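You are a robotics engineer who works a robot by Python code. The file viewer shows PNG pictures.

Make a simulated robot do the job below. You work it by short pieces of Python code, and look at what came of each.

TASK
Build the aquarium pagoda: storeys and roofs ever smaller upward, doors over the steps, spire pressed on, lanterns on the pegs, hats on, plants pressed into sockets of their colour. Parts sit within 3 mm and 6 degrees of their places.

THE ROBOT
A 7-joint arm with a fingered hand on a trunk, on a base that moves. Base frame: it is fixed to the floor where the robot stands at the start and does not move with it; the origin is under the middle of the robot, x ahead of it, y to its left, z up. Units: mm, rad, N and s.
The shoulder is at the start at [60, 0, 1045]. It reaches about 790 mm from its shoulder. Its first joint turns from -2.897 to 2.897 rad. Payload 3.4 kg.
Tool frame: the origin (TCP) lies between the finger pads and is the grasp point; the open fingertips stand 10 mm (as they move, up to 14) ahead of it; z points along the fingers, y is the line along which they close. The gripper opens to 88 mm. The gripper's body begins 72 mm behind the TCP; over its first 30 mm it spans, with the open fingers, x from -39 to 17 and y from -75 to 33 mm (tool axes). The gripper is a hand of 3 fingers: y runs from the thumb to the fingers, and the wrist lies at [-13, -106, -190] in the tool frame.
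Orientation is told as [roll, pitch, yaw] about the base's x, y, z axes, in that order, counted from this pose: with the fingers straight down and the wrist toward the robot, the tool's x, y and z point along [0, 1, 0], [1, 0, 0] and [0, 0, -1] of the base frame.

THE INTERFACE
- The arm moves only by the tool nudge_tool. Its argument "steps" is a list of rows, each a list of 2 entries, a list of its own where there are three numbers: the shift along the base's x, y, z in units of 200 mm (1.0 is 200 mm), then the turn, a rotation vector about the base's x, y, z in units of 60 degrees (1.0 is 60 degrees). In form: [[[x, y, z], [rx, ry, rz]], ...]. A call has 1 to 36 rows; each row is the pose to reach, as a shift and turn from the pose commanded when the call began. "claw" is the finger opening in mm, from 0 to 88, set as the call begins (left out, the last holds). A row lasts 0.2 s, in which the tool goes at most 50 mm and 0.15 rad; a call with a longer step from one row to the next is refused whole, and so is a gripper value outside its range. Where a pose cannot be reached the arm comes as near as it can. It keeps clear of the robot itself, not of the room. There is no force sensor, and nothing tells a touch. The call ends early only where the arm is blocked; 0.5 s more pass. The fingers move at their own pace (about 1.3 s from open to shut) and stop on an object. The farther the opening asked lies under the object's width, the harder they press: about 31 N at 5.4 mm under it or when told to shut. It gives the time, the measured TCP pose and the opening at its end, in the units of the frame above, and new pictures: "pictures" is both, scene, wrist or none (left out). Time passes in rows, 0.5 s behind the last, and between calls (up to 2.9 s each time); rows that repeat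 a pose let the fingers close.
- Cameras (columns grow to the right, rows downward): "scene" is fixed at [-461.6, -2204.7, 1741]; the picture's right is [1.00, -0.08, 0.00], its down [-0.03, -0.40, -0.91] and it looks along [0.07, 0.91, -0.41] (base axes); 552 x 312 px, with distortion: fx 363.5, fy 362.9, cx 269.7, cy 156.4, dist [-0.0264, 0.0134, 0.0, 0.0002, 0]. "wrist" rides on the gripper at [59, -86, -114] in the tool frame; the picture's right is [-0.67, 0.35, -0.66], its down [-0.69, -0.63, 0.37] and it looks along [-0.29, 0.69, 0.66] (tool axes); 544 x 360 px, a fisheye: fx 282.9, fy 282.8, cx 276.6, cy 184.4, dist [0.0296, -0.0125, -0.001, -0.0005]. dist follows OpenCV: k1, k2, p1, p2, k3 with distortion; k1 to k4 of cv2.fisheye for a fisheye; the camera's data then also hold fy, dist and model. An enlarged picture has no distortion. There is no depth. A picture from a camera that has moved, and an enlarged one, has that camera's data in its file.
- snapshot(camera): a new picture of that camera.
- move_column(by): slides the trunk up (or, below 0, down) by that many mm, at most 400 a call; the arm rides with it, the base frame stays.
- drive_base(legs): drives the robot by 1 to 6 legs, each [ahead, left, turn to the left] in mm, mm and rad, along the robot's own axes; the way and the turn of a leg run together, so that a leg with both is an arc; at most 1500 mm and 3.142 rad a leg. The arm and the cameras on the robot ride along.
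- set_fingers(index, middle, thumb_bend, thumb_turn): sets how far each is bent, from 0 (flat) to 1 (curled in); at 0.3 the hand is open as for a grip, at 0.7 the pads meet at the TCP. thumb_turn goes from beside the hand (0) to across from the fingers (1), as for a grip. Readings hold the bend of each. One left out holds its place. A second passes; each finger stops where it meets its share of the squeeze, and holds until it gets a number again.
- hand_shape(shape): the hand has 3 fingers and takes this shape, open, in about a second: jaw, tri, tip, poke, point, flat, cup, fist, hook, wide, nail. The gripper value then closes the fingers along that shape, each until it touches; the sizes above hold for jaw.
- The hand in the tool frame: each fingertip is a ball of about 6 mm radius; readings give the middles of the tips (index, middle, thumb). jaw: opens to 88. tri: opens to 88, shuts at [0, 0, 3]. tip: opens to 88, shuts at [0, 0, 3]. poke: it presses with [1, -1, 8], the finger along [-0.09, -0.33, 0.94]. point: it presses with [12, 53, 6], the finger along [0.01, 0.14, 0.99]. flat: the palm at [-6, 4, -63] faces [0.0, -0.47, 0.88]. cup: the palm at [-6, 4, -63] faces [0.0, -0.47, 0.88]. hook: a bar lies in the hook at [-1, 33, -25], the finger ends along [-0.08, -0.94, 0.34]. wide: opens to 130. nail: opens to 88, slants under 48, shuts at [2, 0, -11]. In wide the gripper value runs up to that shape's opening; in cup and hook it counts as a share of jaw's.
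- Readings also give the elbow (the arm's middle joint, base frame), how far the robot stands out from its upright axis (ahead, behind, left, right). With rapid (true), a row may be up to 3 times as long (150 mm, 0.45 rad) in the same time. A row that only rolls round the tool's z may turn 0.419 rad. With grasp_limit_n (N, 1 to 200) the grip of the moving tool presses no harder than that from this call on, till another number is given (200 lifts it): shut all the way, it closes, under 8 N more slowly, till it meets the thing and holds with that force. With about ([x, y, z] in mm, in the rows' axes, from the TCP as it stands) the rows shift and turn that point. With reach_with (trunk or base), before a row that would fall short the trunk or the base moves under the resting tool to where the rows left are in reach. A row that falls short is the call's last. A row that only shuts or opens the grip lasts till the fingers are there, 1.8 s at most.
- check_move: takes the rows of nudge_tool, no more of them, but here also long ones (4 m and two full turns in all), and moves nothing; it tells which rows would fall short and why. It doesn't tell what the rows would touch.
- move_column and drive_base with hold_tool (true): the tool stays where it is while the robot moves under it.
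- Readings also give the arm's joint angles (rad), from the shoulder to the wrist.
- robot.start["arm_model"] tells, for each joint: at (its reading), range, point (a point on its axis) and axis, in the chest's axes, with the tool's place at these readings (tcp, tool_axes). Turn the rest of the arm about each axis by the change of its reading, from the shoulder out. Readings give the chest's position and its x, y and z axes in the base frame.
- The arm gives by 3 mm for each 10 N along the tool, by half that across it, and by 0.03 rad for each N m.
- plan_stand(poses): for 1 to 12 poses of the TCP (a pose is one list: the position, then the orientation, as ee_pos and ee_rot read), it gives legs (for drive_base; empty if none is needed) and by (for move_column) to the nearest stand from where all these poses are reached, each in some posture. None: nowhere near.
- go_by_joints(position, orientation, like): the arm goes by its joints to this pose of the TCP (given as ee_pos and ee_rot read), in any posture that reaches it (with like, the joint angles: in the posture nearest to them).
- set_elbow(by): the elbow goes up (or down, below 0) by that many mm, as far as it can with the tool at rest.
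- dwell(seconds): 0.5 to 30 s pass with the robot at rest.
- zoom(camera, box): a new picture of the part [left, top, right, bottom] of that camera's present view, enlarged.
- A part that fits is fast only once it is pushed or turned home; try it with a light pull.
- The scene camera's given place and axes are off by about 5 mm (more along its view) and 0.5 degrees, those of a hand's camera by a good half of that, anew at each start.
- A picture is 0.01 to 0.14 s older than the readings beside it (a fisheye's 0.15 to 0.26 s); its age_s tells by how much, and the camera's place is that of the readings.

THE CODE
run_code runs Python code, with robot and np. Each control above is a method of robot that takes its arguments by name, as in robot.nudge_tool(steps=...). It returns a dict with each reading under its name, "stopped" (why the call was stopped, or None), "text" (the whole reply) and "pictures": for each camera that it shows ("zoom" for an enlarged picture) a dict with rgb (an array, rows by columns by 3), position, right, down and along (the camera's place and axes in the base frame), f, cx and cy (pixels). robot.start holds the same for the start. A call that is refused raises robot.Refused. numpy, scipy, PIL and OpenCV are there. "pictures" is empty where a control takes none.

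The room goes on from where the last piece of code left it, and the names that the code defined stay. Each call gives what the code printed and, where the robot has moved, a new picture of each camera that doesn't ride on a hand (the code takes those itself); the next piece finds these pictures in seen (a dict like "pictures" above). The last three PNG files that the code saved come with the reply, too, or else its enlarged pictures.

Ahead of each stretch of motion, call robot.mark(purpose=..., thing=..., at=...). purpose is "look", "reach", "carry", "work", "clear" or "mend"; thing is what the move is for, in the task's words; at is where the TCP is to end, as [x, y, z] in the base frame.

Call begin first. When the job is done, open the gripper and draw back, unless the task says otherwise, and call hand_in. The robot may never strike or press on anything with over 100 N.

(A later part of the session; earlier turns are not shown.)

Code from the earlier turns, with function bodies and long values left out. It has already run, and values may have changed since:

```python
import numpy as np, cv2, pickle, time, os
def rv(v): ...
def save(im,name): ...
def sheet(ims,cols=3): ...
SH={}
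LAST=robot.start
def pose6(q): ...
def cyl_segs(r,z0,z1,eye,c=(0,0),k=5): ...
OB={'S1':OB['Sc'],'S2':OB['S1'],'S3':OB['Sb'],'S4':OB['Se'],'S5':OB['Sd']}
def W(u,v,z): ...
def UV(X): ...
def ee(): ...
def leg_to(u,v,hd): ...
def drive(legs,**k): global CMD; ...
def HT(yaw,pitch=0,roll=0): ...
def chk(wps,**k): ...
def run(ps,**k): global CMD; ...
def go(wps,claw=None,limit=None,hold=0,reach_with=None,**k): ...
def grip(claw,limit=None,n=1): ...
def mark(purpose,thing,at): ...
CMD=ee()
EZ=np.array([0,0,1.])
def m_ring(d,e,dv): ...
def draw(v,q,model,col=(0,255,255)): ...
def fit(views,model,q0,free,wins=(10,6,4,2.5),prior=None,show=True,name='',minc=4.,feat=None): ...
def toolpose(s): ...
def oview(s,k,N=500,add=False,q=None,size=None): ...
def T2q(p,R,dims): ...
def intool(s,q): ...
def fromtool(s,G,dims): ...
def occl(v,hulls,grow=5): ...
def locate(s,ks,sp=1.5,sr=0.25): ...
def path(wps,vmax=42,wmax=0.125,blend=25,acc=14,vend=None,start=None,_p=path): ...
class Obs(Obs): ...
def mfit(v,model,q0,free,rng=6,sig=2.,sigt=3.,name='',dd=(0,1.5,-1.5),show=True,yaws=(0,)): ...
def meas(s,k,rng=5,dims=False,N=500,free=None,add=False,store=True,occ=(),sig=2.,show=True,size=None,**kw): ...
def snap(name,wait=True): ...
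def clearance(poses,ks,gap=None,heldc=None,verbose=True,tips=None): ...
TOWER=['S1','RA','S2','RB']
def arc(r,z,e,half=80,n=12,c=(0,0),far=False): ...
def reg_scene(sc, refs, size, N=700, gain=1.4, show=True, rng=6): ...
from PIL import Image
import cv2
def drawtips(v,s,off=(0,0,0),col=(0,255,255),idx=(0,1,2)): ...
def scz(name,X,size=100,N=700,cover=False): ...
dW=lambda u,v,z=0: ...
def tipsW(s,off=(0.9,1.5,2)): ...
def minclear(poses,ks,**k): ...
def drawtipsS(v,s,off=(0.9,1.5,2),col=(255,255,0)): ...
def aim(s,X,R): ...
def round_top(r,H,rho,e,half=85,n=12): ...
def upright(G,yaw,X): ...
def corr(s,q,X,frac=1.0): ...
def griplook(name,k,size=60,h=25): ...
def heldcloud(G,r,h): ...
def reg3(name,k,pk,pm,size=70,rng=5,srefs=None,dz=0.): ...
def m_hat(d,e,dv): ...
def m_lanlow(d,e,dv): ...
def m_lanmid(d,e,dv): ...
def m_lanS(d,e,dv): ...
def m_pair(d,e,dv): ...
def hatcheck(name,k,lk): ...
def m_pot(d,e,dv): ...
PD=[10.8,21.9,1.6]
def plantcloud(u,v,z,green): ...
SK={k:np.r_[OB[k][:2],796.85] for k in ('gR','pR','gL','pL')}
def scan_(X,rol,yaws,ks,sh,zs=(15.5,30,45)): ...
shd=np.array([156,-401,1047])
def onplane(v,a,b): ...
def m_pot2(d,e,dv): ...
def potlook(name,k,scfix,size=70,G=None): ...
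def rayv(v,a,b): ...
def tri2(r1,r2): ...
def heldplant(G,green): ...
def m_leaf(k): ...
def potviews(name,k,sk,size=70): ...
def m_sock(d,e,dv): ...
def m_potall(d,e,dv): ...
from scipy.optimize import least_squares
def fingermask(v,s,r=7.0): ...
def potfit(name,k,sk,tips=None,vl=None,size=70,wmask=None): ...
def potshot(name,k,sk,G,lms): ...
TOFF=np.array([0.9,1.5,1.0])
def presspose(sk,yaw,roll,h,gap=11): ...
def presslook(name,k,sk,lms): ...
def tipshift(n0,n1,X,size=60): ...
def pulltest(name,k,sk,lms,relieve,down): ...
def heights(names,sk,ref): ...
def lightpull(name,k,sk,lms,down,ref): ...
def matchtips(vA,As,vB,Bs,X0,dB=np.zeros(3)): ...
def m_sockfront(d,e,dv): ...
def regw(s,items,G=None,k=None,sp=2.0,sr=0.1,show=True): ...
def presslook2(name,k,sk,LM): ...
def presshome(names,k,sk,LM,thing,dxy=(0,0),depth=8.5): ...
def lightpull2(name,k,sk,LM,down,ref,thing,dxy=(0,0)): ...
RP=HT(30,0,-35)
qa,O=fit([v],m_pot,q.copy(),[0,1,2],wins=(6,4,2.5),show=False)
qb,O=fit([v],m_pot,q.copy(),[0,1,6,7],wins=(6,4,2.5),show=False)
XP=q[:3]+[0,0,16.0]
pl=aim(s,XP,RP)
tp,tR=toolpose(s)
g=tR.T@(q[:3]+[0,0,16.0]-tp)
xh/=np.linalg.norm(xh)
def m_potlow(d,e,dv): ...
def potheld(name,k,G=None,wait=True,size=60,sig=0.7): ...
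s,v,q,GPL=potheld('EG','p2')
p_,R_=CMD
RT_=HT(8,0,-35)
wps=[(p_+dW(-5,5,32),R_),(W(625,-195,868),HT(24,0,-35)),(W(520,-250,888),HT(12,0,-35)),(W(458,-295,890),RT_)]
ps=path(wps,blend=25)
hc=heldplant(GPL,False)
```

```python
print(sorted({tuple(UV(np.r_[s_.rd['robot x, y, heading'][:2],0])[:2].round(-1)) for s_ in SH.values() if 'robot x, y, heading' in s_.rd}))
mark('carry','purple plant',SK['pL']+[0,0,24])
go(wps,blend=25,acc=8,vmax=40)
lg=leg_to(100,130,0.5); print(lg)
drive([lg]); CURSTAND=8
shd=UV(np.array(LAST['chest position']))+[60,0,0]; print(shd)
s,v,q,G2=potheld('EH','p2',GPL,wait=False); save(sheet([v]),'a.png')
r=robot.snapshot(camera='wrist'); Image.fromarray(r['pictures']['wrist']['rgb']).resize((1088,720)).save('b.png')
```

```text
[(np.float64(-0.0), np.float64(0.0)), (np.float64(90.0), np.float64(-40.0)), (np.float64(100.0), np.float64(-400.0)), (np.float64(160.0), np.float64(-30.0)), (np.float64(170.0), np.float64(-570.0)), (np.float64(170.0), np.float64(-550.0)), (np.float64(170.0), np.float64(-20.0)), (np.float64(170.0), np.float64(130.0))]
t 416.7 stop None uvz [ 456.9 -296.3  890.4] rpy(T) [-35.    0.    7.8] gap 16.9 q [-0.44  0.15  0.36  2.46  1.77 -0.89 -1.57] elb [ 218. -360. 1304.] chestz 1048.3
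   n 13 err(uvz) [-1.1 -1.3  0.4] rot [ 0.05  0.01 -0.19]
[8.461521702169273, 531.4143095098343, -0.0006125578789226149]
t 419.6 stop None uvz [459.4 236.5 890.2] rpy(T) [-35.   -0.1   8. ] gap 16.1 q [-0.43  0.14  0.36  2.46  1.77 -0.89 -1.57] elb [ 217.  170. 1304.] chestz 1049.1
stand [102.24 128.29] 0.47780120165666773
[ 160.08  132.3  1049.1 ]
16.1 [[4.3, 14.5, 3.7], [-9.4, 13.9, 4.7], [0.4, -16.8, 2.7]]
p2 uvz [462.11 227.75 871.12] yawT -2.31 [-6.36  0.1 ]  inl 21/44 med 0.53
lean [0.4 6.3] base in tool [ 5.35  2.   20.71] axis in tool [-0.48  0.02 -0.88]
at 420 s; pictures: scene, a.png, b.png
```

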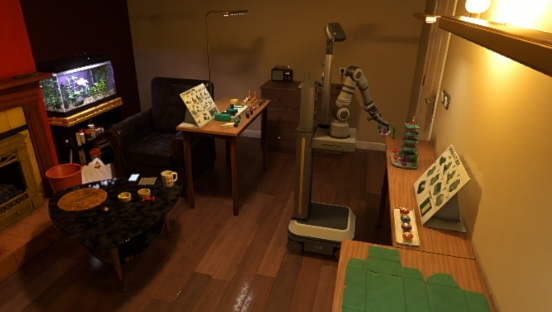

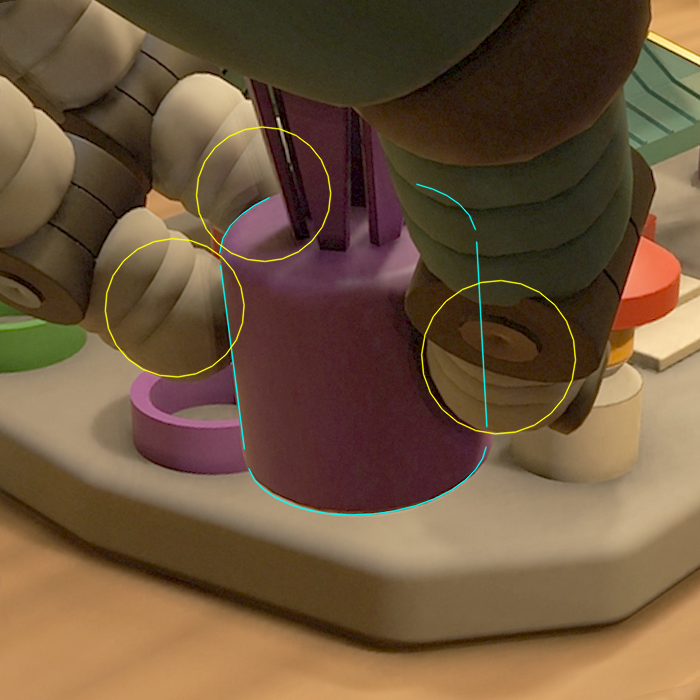

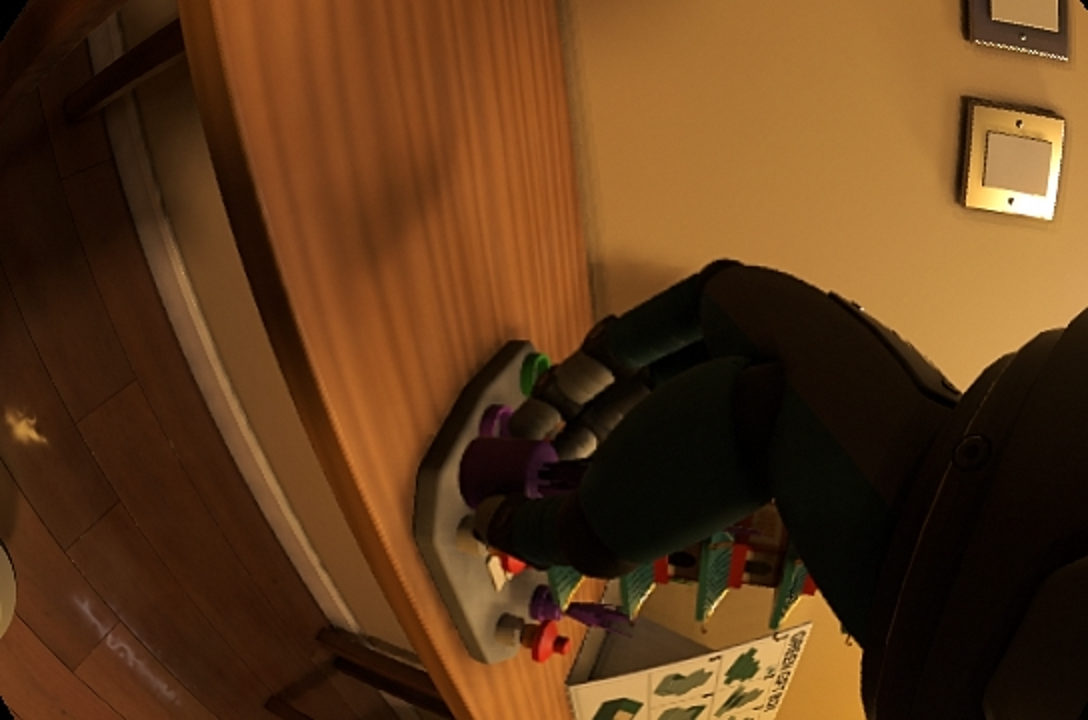

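```python
GPL=G2; COR=dW(1.0,2.5,0)
ph,Rh=upright(GPL,4,SK['pL']+[0,0,17])
wps=[(W(535,205,866),Rh),(ph+dW(-4,26,12)+COR,Rh),(ph+COR,Rh)]
ps=path(wps,blend=22); print(len(ps))
clearance([(p-COR,R) for p,R in ps]+[(ph-[0,0,13],Rh)],TOWER+['l2'],gap=17,heldc=heldplant(GPL,False))
chk(wps)
go(wps,blend=22,acc=8,vmax=34)
s,v,q,G2=potheld('EI','p2',GPL,size=80); draw(v,OB['pL'],m_ring,(255,255,0)); save(sheet([v]),'a.png')
r=robot.snapshot(camera='wrist'); Image.fromarray(r['pictures']['wrist']['rgb']).resize((1088,720)).save('b.png')
```

```text
8
clear: {'table': (21.4, 'held', 8), 'RA': (26.6, 'held', 7), 'RB': (28.7, 'held', 8), 'l2': (30.1, 'finger', 7), 'RD': (39.8, 'held', 7)}
8 rows: every row is in reach
fingertips at the last pose, as now bent (base frame): [[610.0, -61.0, 829.0], [606.0, -73.0, 836.0], [579.0, -57.0, 832.0]]
t 422.6 stop None uvz [580.6 141.6 835.3] rpy(T) [-28.5  -1.3   4.4] gap 16.1 q [-0.16  0.46  0.1   2.22  1.24 -0.58 -1.37] elb [ 302.  158. 1270.] chestz 1047.7
   n 10 err(uvz) [ 0.2 -2.4  0.8] rot [ 0.31 -0.02  0.11]
16.1 [[4.3, 14.5, 3.7], [-9.4, 13.9, 4.7], [0.4, -16.8, 2.7]]
p2 uvz [581.47 138.29 816.27] yawT -5.83 [0.09 0.04]  inl 24/44 med 0.36
lean [ 0.  -0.1] base in tool [ 5.62  1.56 20.09] axis in tool [-0.48  0.02 -0.88]
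at 423 s; pictures: scene, a.png, b.png
```

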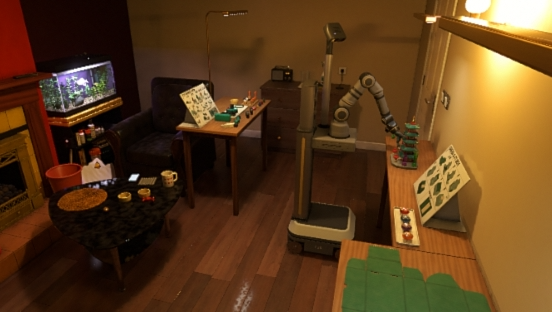

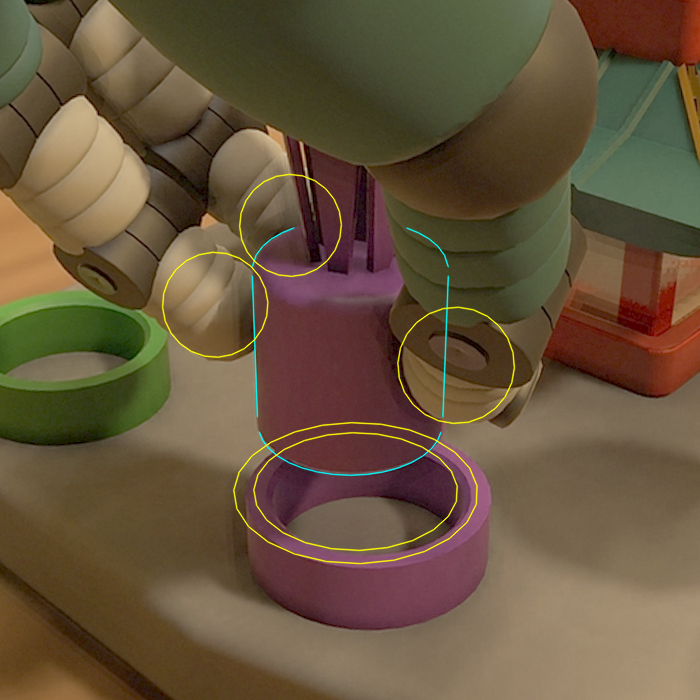

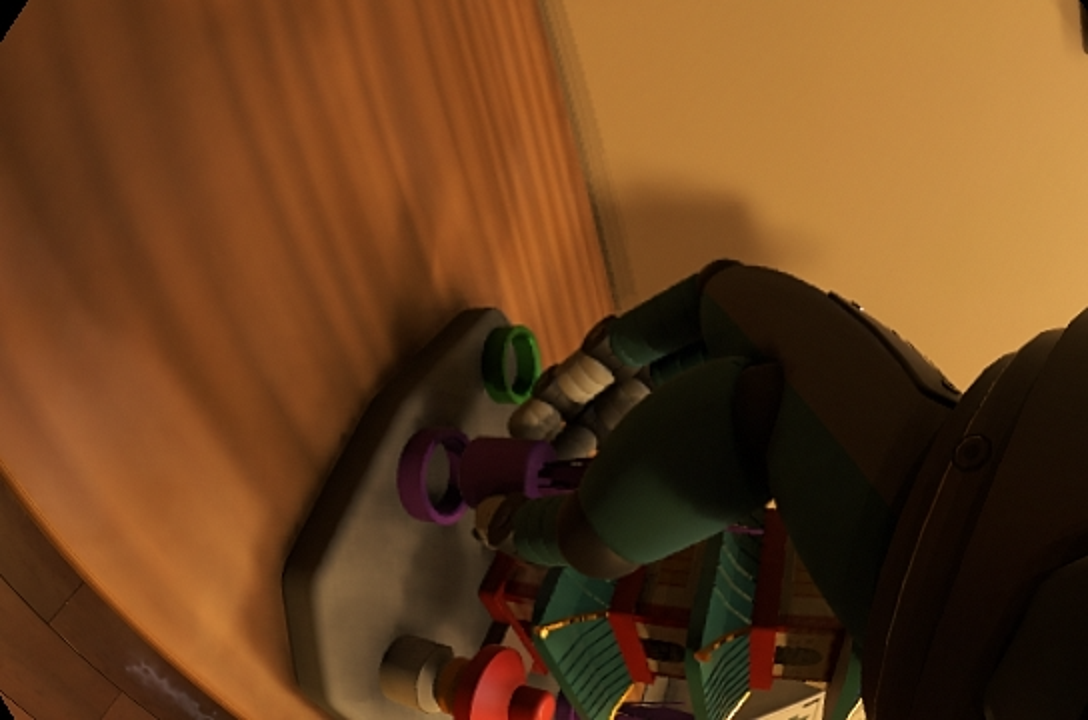

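```python
def regleft(s,k,G,lms=('gL','pL')):
    for l in lms: meas(s,l,add=True,rng=6,free=[0,1,2],sig=1.5,occ=[k] if G is not None else [],show=False)
    locate(s,list(lms),sp=2.5,sr=0.12)
    if G is not None: OB[k]=fromtool(s,G,PD)
def potfitW(s,k,sk,size=50,wt=1.0):
    q=OB[k].copy(); T=tipsW(s,TOFF); e=s.pose()[0]
    for win in (10,6,4,3):
        v=s.view(q[:3]+[0,0,10],size,700,gain=2.2); m=np.zeros((700,700),np.uint8)
        th=T[2]; tp,tR=toolpose(s)
        for c,r in ((th,7.5),(th+tR@[0,-7,-9],9.5),(th+tR@[0,-13,-22],9.5),(th+tR@[0,-17,-34],12),(T[0],5.0),(T[1],4.0)):
            a=np.ravel(v.proj(c))[:2]; rr=r*700/size*np.linalg.norm(q[:3]-e)/np.linalg.norm(c-e); cv2.circle(m,(int(a[0]),int(a[1])),int(rr),1,-1)
        v.mask=m.astype(bool); O=Obs(v,q,m_potlow,win,minc=2.); q0=q.copy()
        def rad(qq):
            p,R=pose6(qq); return np.array([np.linalg.norm(np.cross(t-p,R[:,2])) for t in T])
        def res(x):
            qq=q0.copy(); qq[[0,1,2,4,5]]=x; r=rad(qq)
            return np.r_[O.res(qq),wt*((r[0]+r[1])/2-r[2])/0.8,(x[:3]-q0[:3])/5,(x[3:]-q0[4:6])/8]
        o=least_squares(res,q0[[0,1,2,4,5]],loss='cauchy',f_scale=1.2); q=q0.copy(); q[[0,1,2,4,5]]=o.x
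    p,R=pose6(q); print('from seat',UV(q[:3]-SK[sk]).round(2),'lean',np.degrees(UV(R[:,2])[:2]).round(1),'tips r',rad(q).round(1),'h',[round(float((t-p)@R[:,2]),1) for t in T],'inl',int((abs(O.res(q))<1.5).sum()),'/',O.nvis,'med %.2f'%np.median(abs(O.res(q))),'tool-cmd',UV(toolpose(s)[0]-s.cmd[0]).round(1))
    draw(v,q,m_potlow); draw(v,OB[sk],m_ring,(255,255,0)); return q,intool(s,q),v
s=SH['EI']; regleft(s,'p2',G2)
qa,Ga,va=potfitW(s,'p2','pL',wt=0); qb,Gb,vb=potfitW(s,'p2','pL',wt=2)
v3=scz('EI',SK['pL']+[0,0,45],130); save(sheet([va,vb,v3],cols=2),'a.png')
```

```text
locate EI [ 2.49 -0.4  -0.81] [-0.01  0.08  0.07] sd [0.08 0.21 0.17 0.1  0.07 0.08] [('gL', 0.14), ('pL', 0.12)]
from seat [-0.59  3.66 21.28] lean [-2.2  1.5] tips r [17.2 18.1 14.7] h [10.9, 16.2, 14.0] inl 20 / 23 med 0.27 tool-cmd [ 1.2 -1.6  1.2]
from seat [ 1.22  2.2  19.68] lean [-3.4  0.2] tips r [16.4 16.2 16.2] h [12.1, 17.7, 16.0] inl 18 / 24 med 0.18 tool-cmd [ 1.2 -1.6  1.2]
at 423 s; pictures: a.png
```

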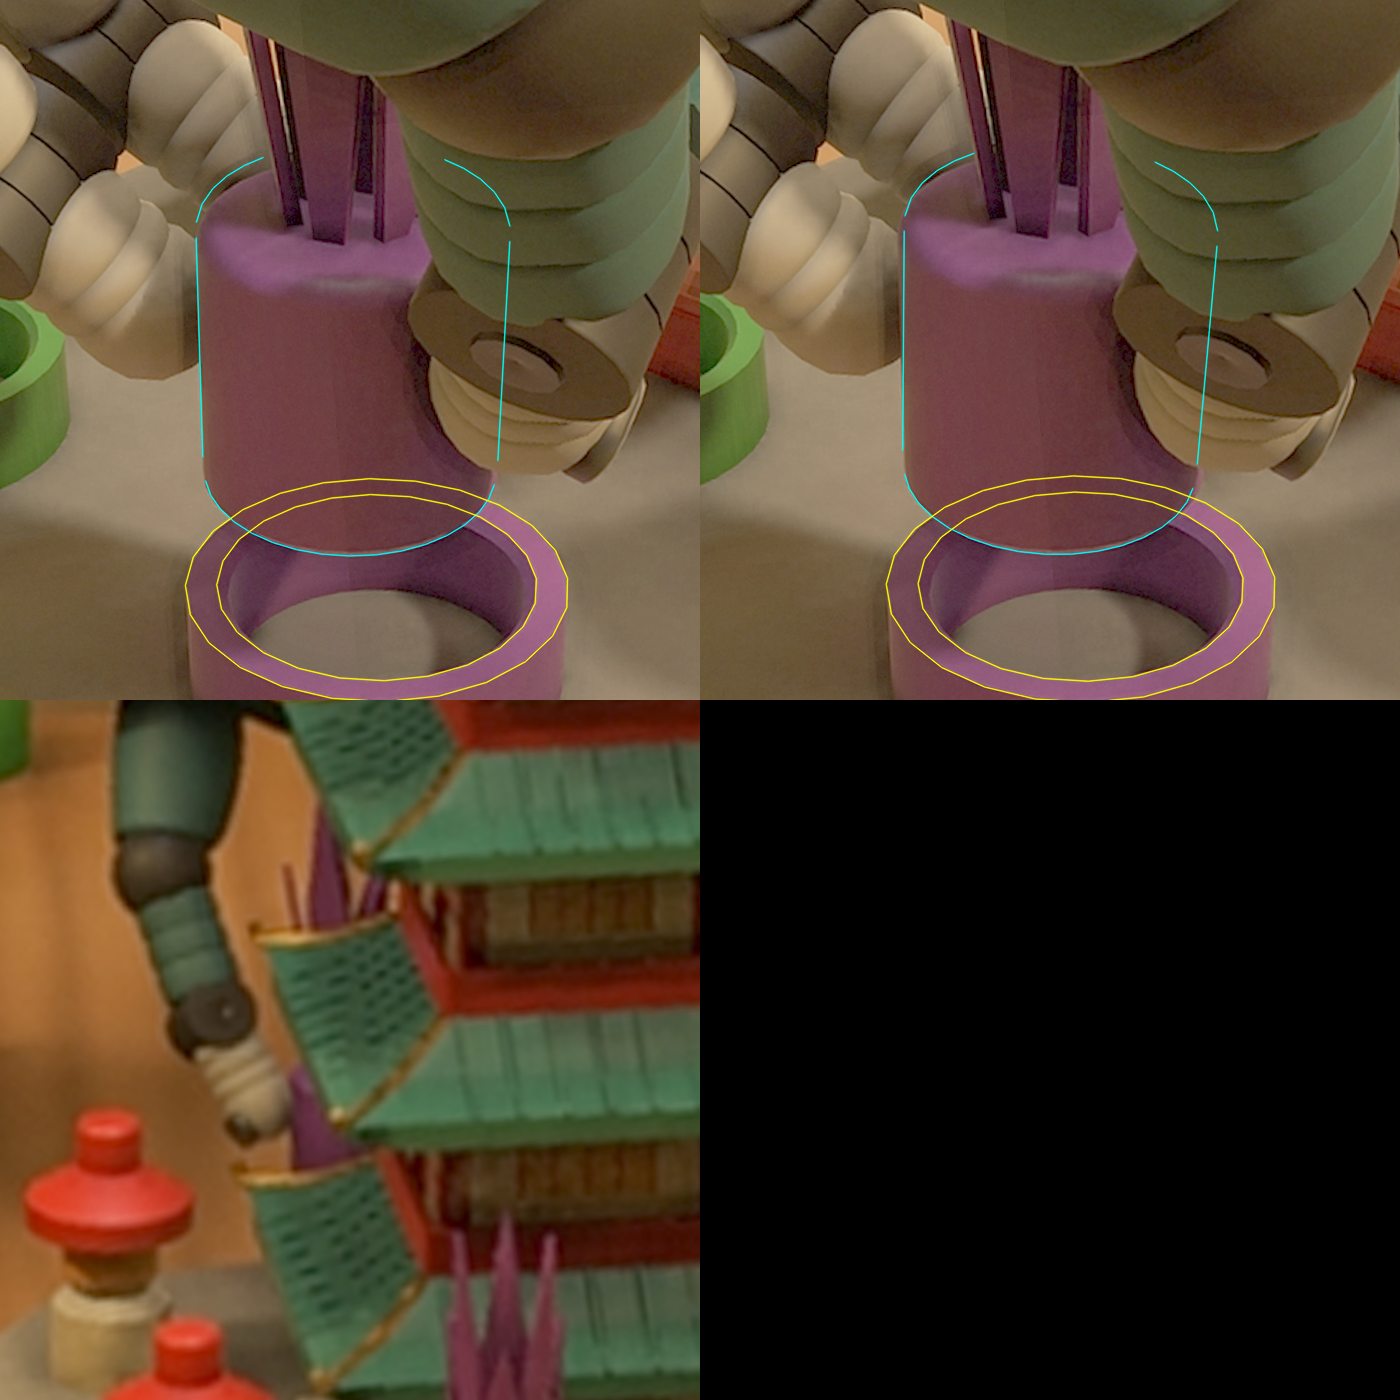

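```python
sc=SH['S_EI']; sc.add(SK['pR'],60); sc.add(SK['gR'],60); reg_scene(sc,[(OB['pR'],m_sock),(OB['gR'],m_sock)],50,rng=3)
ims=[]
for q_ in (qa,qb):
    v=sc.view(SK['pL']+[0,0,35],60,700,gain=1.8); draw(v,q_,m_potall); drawtipsS(v,s,TOFF); draw(v,OB['l2'],m_lanlow,(255,0,255)); ims.append(v)
v=sc.view(SK['pL']+[0,0,80],60,700,gain=1.8); v.line(np.array([qb[:3],qb[:3]+pose6(qb)[1][:,2]*90]),(0,255,255)); v.line(np.array([qb[:3],qb[:3]+[0,0,90]]),(255,255,0)); ims.append(v)
save(sheet(ims,cols=2),'a.png')
```

```text
scene reg med 0.51 n 42
at 423 s; pictures: a.png
```

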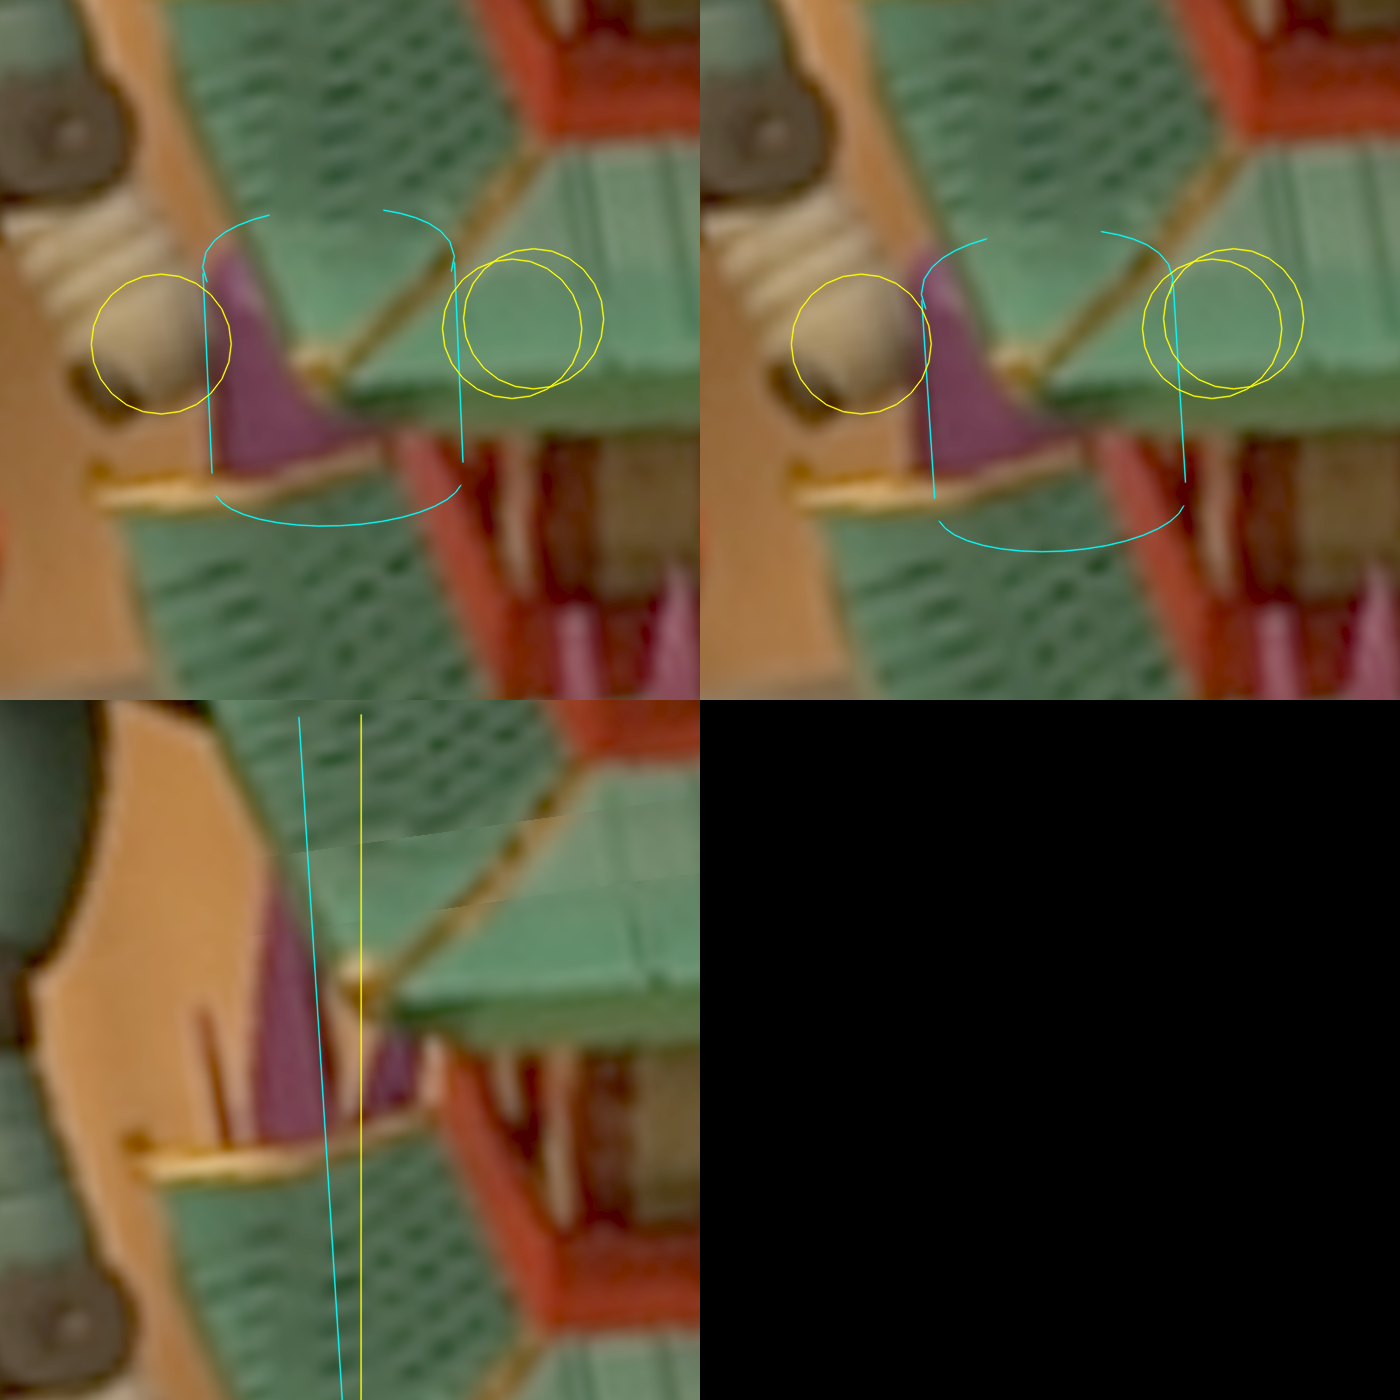

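```python
q=qa.copy(); q[:6]=0.7*qa[:6]+0.3*qb[:6]; q[4:6]*=0.7; OB['p2']=q; GPL=intool(s,q)
P=[corr(s,q,SK['pL']+dW(0,0,z),frac=f) for z,f in ((17,0.6),(13.2,1),(10.6,1))]
P[0]=((P[0][0]*0.6+CMD[0]*0.4),P[0][1])
run(P)
def leftlook(name,k,sk,G,wt=0.5,lms=('gL','pL')):
    s=snap(name); s.holding=True; print(LAST['finger_gap'],LAST['fingertips'])
    OB[k]=fromtool(s,G,PD); s.add(OB[k][:3]+[0,0,8],65); regleft(s,k,G,lms); print('as gripped',UV(OB[k][:3]-SK[sk]).round(2))
    q,G2,v=potfitW(s,k,sk,size=56,wt=wt)
    scz(name,SK[sk]+[0,0,30],90); sc=SH['S_'+name]; sc.fix=SH['S_EI'].fix; v3=sc.view(SK[sk]+[0,0,30],70,700,gain=1.8); draw(v3,q,m_potall)
    save(sheet([v,v3]),'a.png'); return s,q,G2
s,q,G2=leftlook('EJ','p2','pL',GPL)
```

```text
t 424.0 stop None uvz [582.2 139.5 824.8] rpy(T) [-27.9   0.3   4.4] gap 16.1 q [-0.15  0.48  0.09  2.2   1.25 -0.55 -1.39] elb [ 310.  156. 1265.] chestz 1047.7
   n 3 err(uvz) [ 1.2 -1.1  0.4] rot [ 0.04 -0.09  0.05]
16.1 [[4.3, 14.5, 3.7], [-9.4, 13.9, 4.7], [0.4, -16.8, 2.7]]
locate EJ [ 0.97  0.93 -0.1 ] [0.   0.11 0.11] sd [0.14 0.28 0.23 0.11 0.09 0.09] [('gL', 0.13), ('pL', 0.23)]
as gripped [-0.38  0.74 10.58]
from seat [-0.32  0.79 10.56] lean [-0.7  0.3] tips r [16.8 17.5 15.2] h [11.3, 16.7, 14.6] inl 20 / 23 med 0.41 tool-cmd [ 0.8 -0.8  1.2]
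at 424 s; pictures: scene, a.png
```

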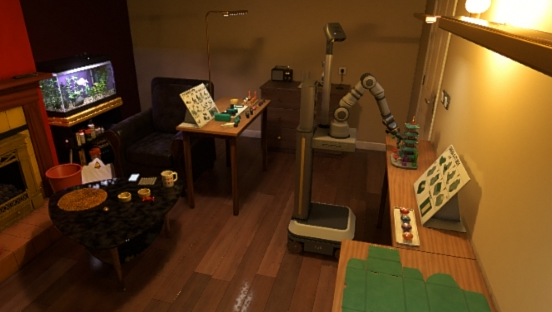

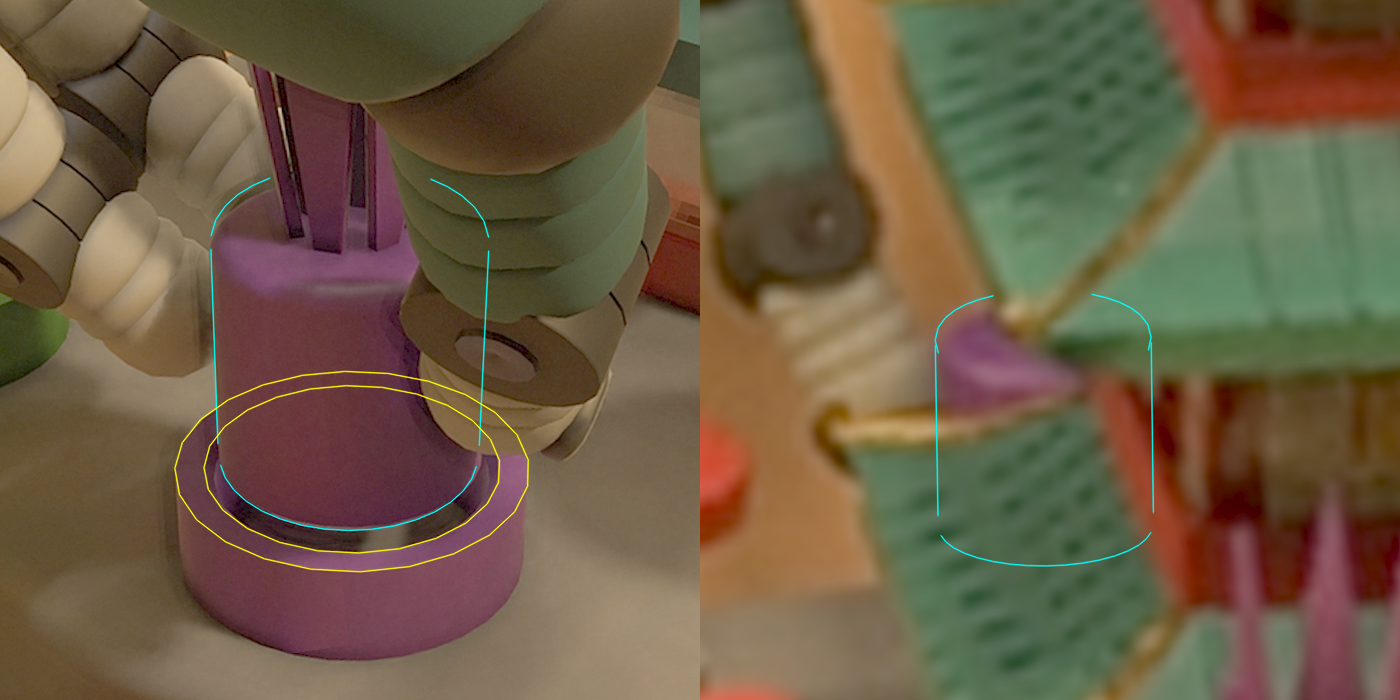

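```python
GPL=G2; p_,R_=CMD
run([(p_+dW(0.3,-0.6,-d),R_) for d in (1.2,3,5,6.8)])
s,q,G2=leftlook('EK','p2','pL',GPL)
for yw in (-5,4,12):
    pp,Rp,pit=presspose('pL',yw,-31,22+1.3+5.5+2.0); print(yw,pit,minclear([(pp,Rp),(pp-[0,0,12],Rp)],TOWER+['l2'],gap=28))
```

```text
t 425.7 stop None uvz [581.3 138.4 817.4] rpy(T) [-27.9   0.3   4.4] gap 16.1 q [-0.15  0.51  0.09  2.19  1.21 -0.56 -1.35] elb [ 314.  159. 1260.] chestz 1047.7
   n 4 err(uvz) [-0.1 -1.6 -0.2] rot [ 0.04 -0.09  0.05]
16.6 [[5.6, 13.3, 2.8], [-9.0, 14.7, 2.7], [-0.4, -18.7, 2.4]]
POOR EK:pL 0.33
locate EK [-0.48  0.66 -0.26] [-0.    0.03  0.02] sd [0.23 0.37 0.24 0.12 0.11 0.12] [('gL', 0.13), ('pL', 40.23)]
as gripped [-0.66  0.67  3.58]
from seat [-1.53  0.73  4.99] lean [1.  1.4] tips r [16.6 18.1 16.6] h [10.7, 17.3, 13.3] inl 8 / 22 med 1.16 tool-cmd [ 0.1 -0.3  1. ]
-5 8.0 (19.6, 'RA', 'finger')
4 8.0 (22.3, 'RA', 'finger')
12 8.0 (20.4, 'l2', 'finger')
at 426 s; pictures: scene, a.png
```

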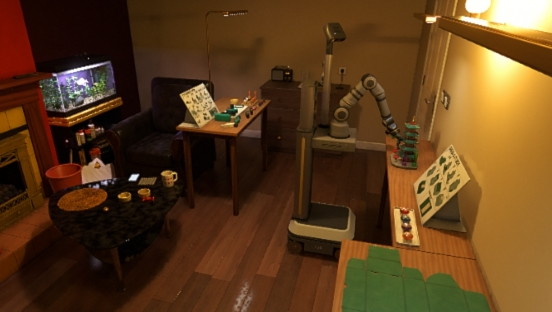

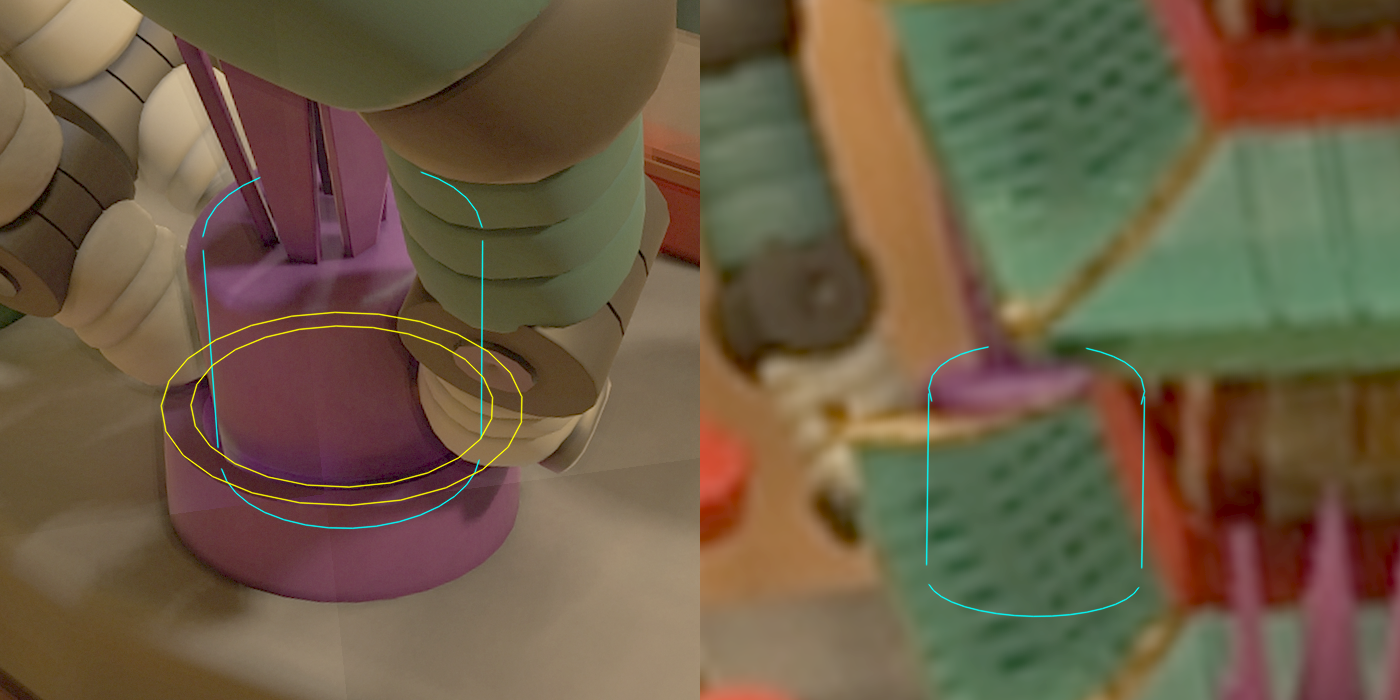

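```python
s=SH['EK']; s0=SH['EJ']
s.fix=None
regw(s,[('pL',m_sockfront,45),('gL',m_ring,45)],show=False)
X=SK['pL']+[0,0,20]; s.add(X+[0,0,25],60)
v0=s0.view(X,70,700,gain=2.2); v1=s.view(X,70,700,gain=2.2)
SH['S_EK'].add(SK['pL']+[0,0,60],90)
a=SH['S_EJ'].view(SK['pL']+[0,0,50],90,700,gain=1.8); b=SH['S_EK'].view(SK['pL']+[0,0,50],90,700,gain=1.8)
save(sheet([v0,v1,a,b],cols=2),'a.png')
print([UV(t-SK['pL']).round(1) for t in tipsW(s,TOFF)],[UV(t-SK['pL']).round(1) for t in tipsW(s0,TOFF)])
```

```text
regw shift [ 0.09 -0.31 -0.29] [36, 21]
[array([14.2,  7.8, 15. ]), array([16.7, -4.9, 21.9]), array([-17.3,   0.1,  18.4])] [array([15.2,  7. , 22. ]), array([15.7, -5.6, 27.5]), array([-15.7,   1.5,  25. ])]
at 426 s; pictures: a.png
```

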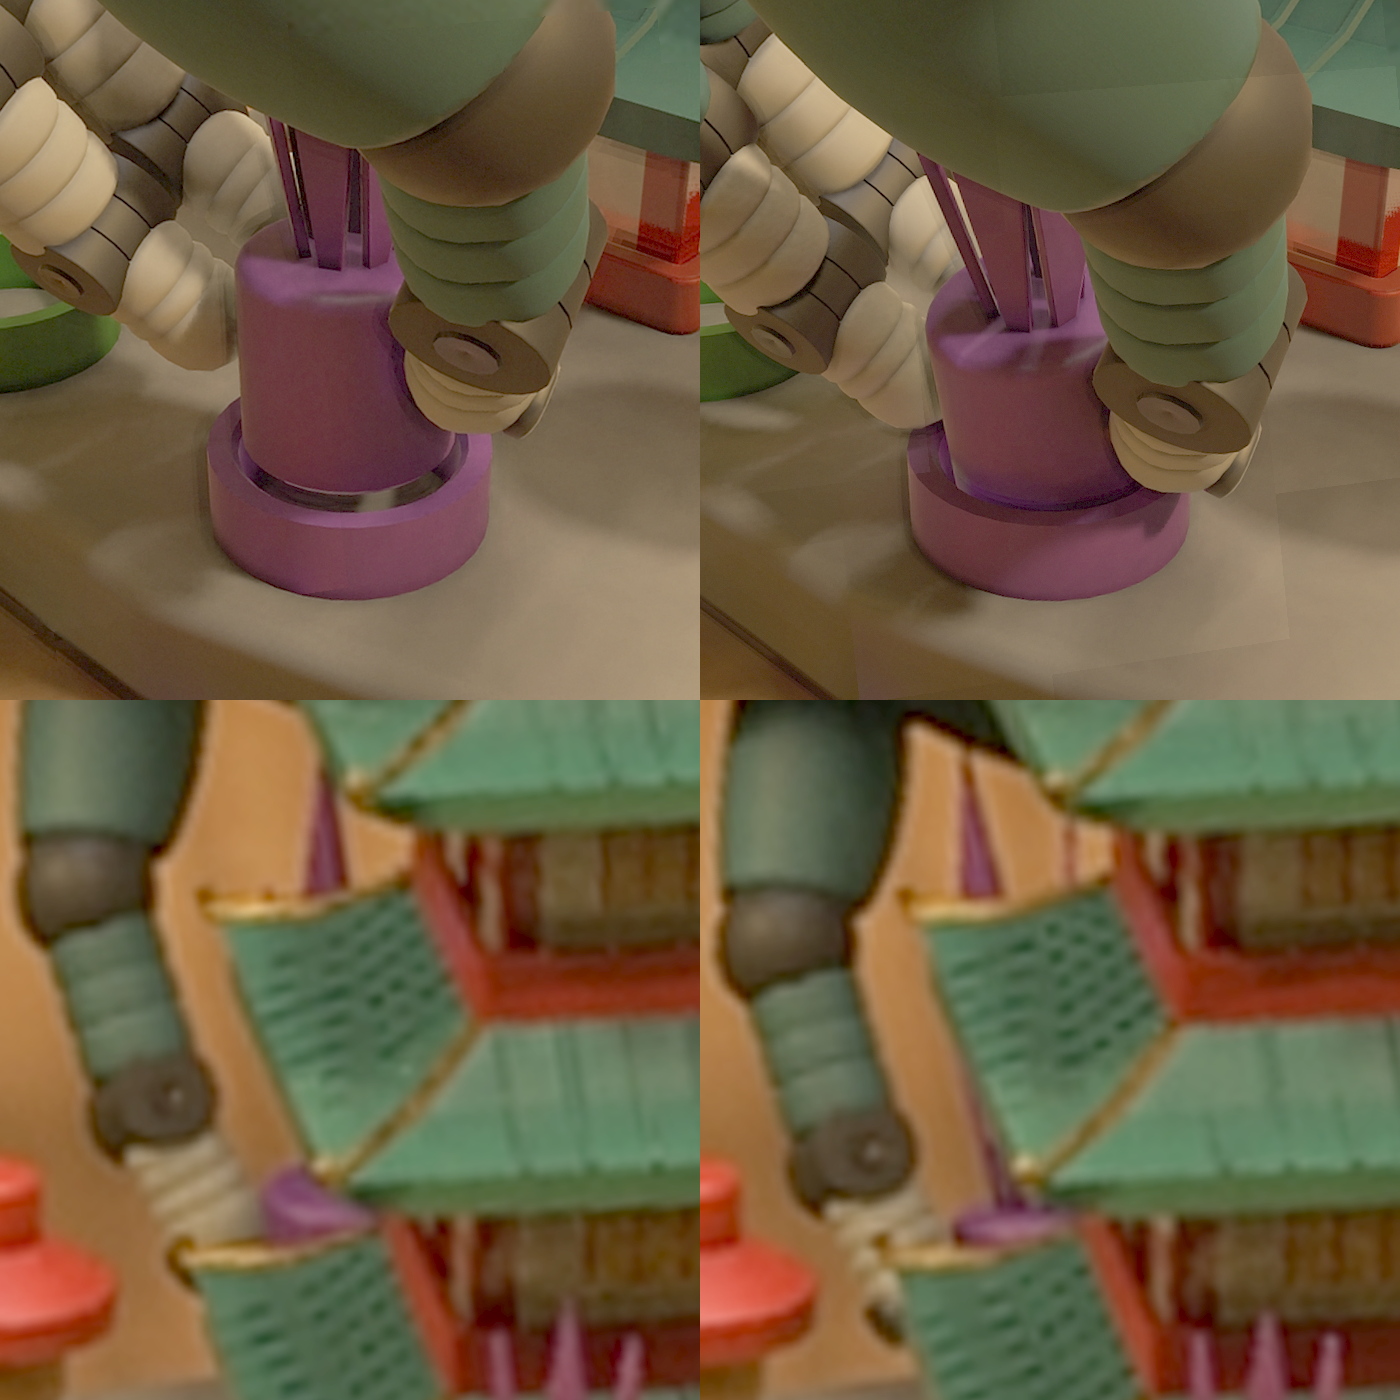

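```python
def m_pottop(d,e,dv):
    r,H,rho=d[:3]; top=round_top(r,H,rho,e,half=90,n=18)
    return cyl_segs(r,7,H-rho-0.5,e,k=9)+top[:6]+top[-6:]+arc(r-0.7,H-0.6,e,60,8)
def mk(base,lu,lv,q):
    a=dW(np.tan(np.radians(lu)),np.tan(np.radians(lv)),1); a/=np.linalg.norm(a); c=np.cross(EZ,a); R=rv(c/np.linalg.norm(c)*np.arccos(a[2]))
    return T2q(base,R,PD)
ims=[]
for lu,lv in ((-4,6),(-5,10),(-6,14)):
    a=dW(np.tan(np.radians(lu)),np.tan(np.radians(lv)),1); a/=np.linalg.norm(a)
    # put the top's centre on the ray through the leaves' base, at the height the hand implies
    Xt=v1.onz(343,312,796.85+3.8+21.9)
    q=mk(Xt-a*21.9,lu,lv,None); v=s.view(X,70,700,gain=2.2); draw(v,q,m_potall); draw(v,OB['pL'],m_ring,(255,255,0)); ims.append(v); print(lu,lv,UV(q[:3]-SK['pL']).round(1),UV(Xt-SK['pL']).round(1))
v=s0.view(X,70,700,gain=2.2); print('EJ top centre by the same rule',UV(v.onz(345,250,796.85+10.56+21.9)-SK['pL']).round(1)); draw(v,fromtool(s0,GPL,PD),m_potall); ims.append(v)
save(sheet(ims,cols=2),'a.png')
```

```text
-4 6 [0.1 0.2 4. ] [-1.5  2.5 25.7]
-5 10 [ 0.4 -1.3  4.2] [-1.5  2.5 25.7]
-6 14 [ 0.8 -2.8  4.6] [-1.5  2.5 25.7]
EJ top centre by the same rule [-1.3  2.1 32.5]
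at 426 s; pictures: a.png
```

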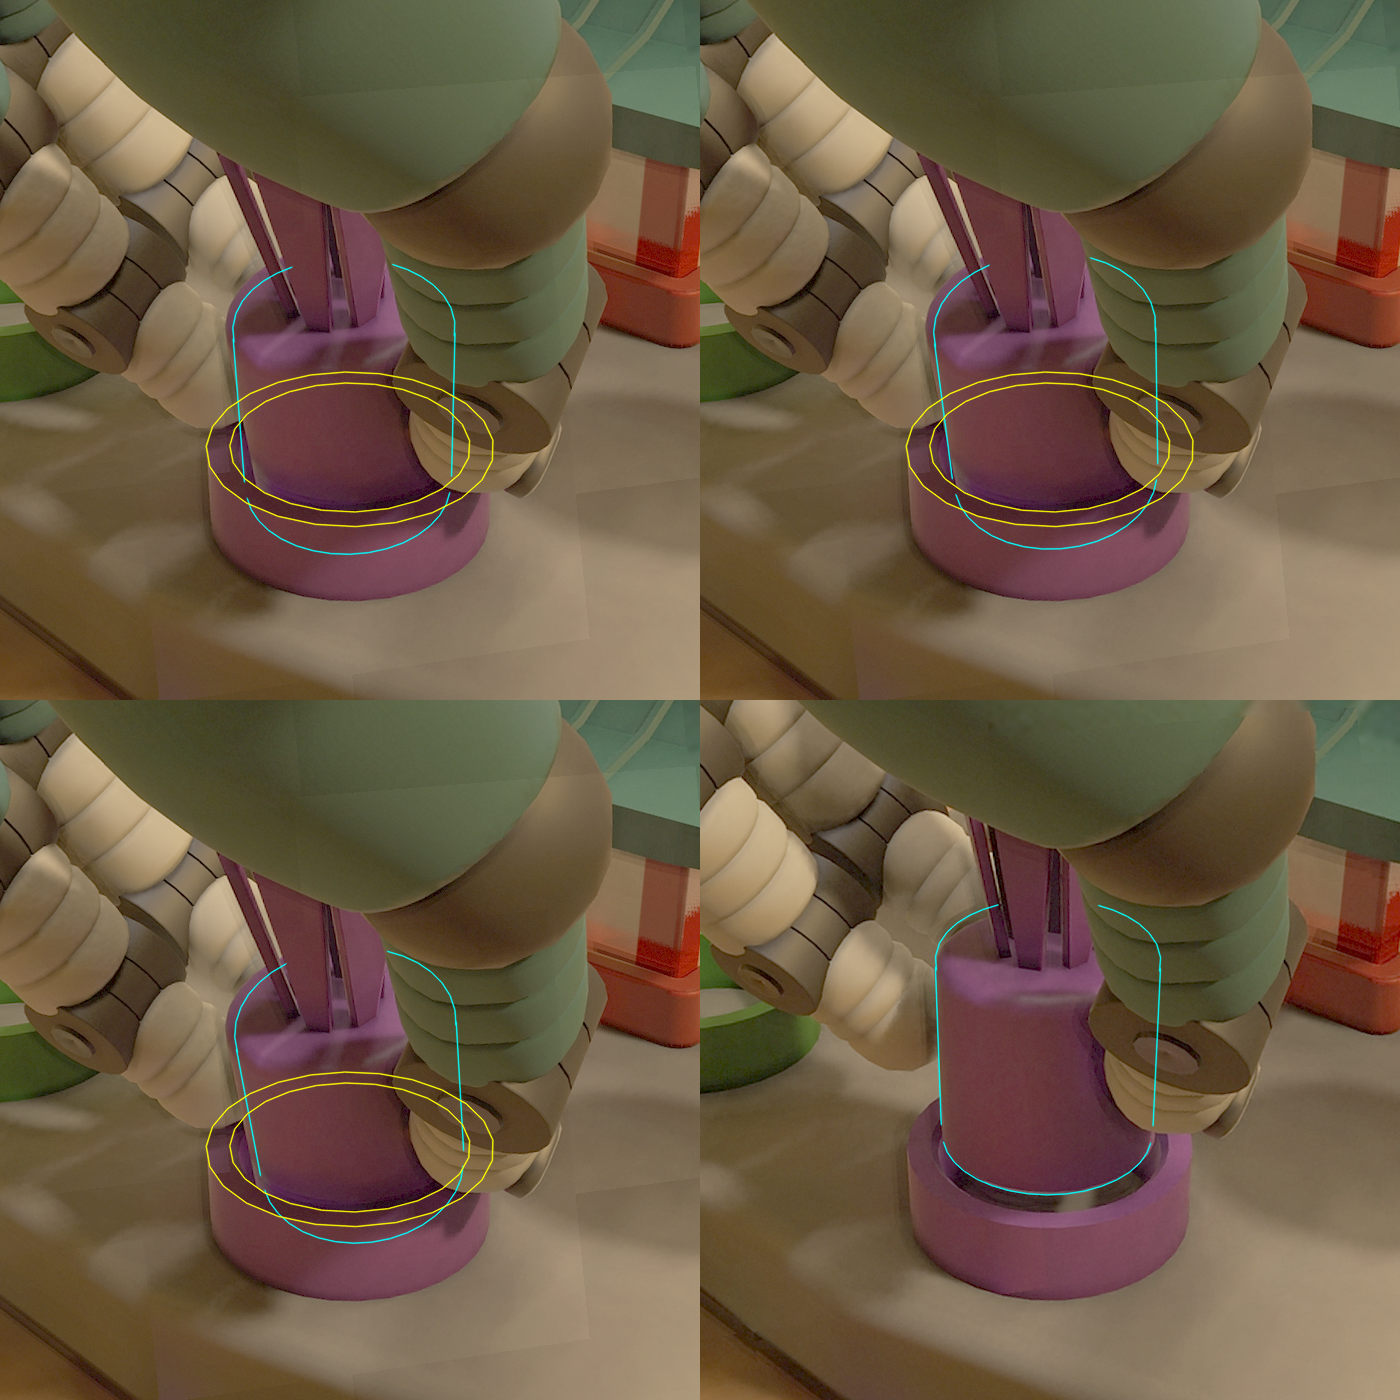

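```python
a=dW(np.tan(np.radians(-5.5)),np.tan(np.radians(12.5)),1); a/=np.linalg.norm(a)
q=mk(SK['pL']+dW(0.5,-1.5,4.9),-5.5,12.5,None); OB['p2']=q; GPL=intool(s,q)
P=[corr(s,q,SK['pL']+dW(u_,v_,z),frac=f) for u_,v_,z,f in ((0.4,-1.0,6.2,0.15),(0.2,-0.5,6.6,0.45),(0,-0.1,6.6,0.75),(0,0,6.4,1))]
print([UV(p-CMD[0]).round(1) for p,R in P]); clearance([(p,R) for p,R in P]+[(P[-1][0]-[0,0,4],P[-1][1])],TOWER+['l2'],gap=28)
mark('mend','purple plant',P[-1][0])
run(P)
s=snap('EL'); s.holding=True; print(LAST['fingertips']); regw(s,[('pL',m_sockfront,45),('gL',m_ring,45)],GPL,'p2',show=False); s.add(X,75)
v=s.view(X,70,700,gain=2.2); draw(v,OB['p2'],m_potall); draw(v,OB['pL'],m_ring,(255,255,0))
scz('EL',SK['pL']+[0,0,50],100); SH['S_EL'].fix=SH['S_EI'].fix; b=SH['S_EL'].view(SK['pL']+[0,0,50],90,700,gain=1.8); draw(b,OB['p2'],m_potall)
save(sheet([v,b]),'a.png'); print(UV(OB['p2'][:3]-SK['pL']).round(1),[UV(t-SK['pL']).round(1) for t in tipsW(s,TOFF)])
```

```text
[array([ 0.1, -0. ,  1.4]), array([ 0.4, -0.6,  2. ]), array([ 0.7, -1.3,  2.2]), array([ 1.1, -2.2,  2. ])]
clear: {'table': (24.2, 'finger', 4), 'RD': (24.7, 'flange', 4), 'l2': (25.5, 'finger', 4), 'RA': (27.5, 'finger', 3), 'RB': (36.4, 'palm', 4), 'RC': (42.9, 'wrist', 3)}
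t 427.6 stop None uvz [581.6 137.1 820.9] rpy(T) [-15.4   4.9   5.1] gap 16.6 q [-0.05  0.46  0.05  2.16  1.36 -0.25 -1.51] elb [ 307.  140. 1265.] chestz 1047.7
   n 4 err(uvz) [-0.8 -0.7  1.3] rot [-0.3   0.06  0.17]
[[5.6, 13.3, 2.8], [-9.0, 14.7, 2.7], [-0.4, -18.7, 2.4]]
regw shift [ 1.03 -1.17  0.28] [40, 22]
[ 0.9 -0.9  6.6] [array([15.6,  6.1, 17.1]), array([18.6, -7.7, 20.9]), array([-15.5,  -2.4,  21.7])]
at 428 s; pictures: scene, a.png
```

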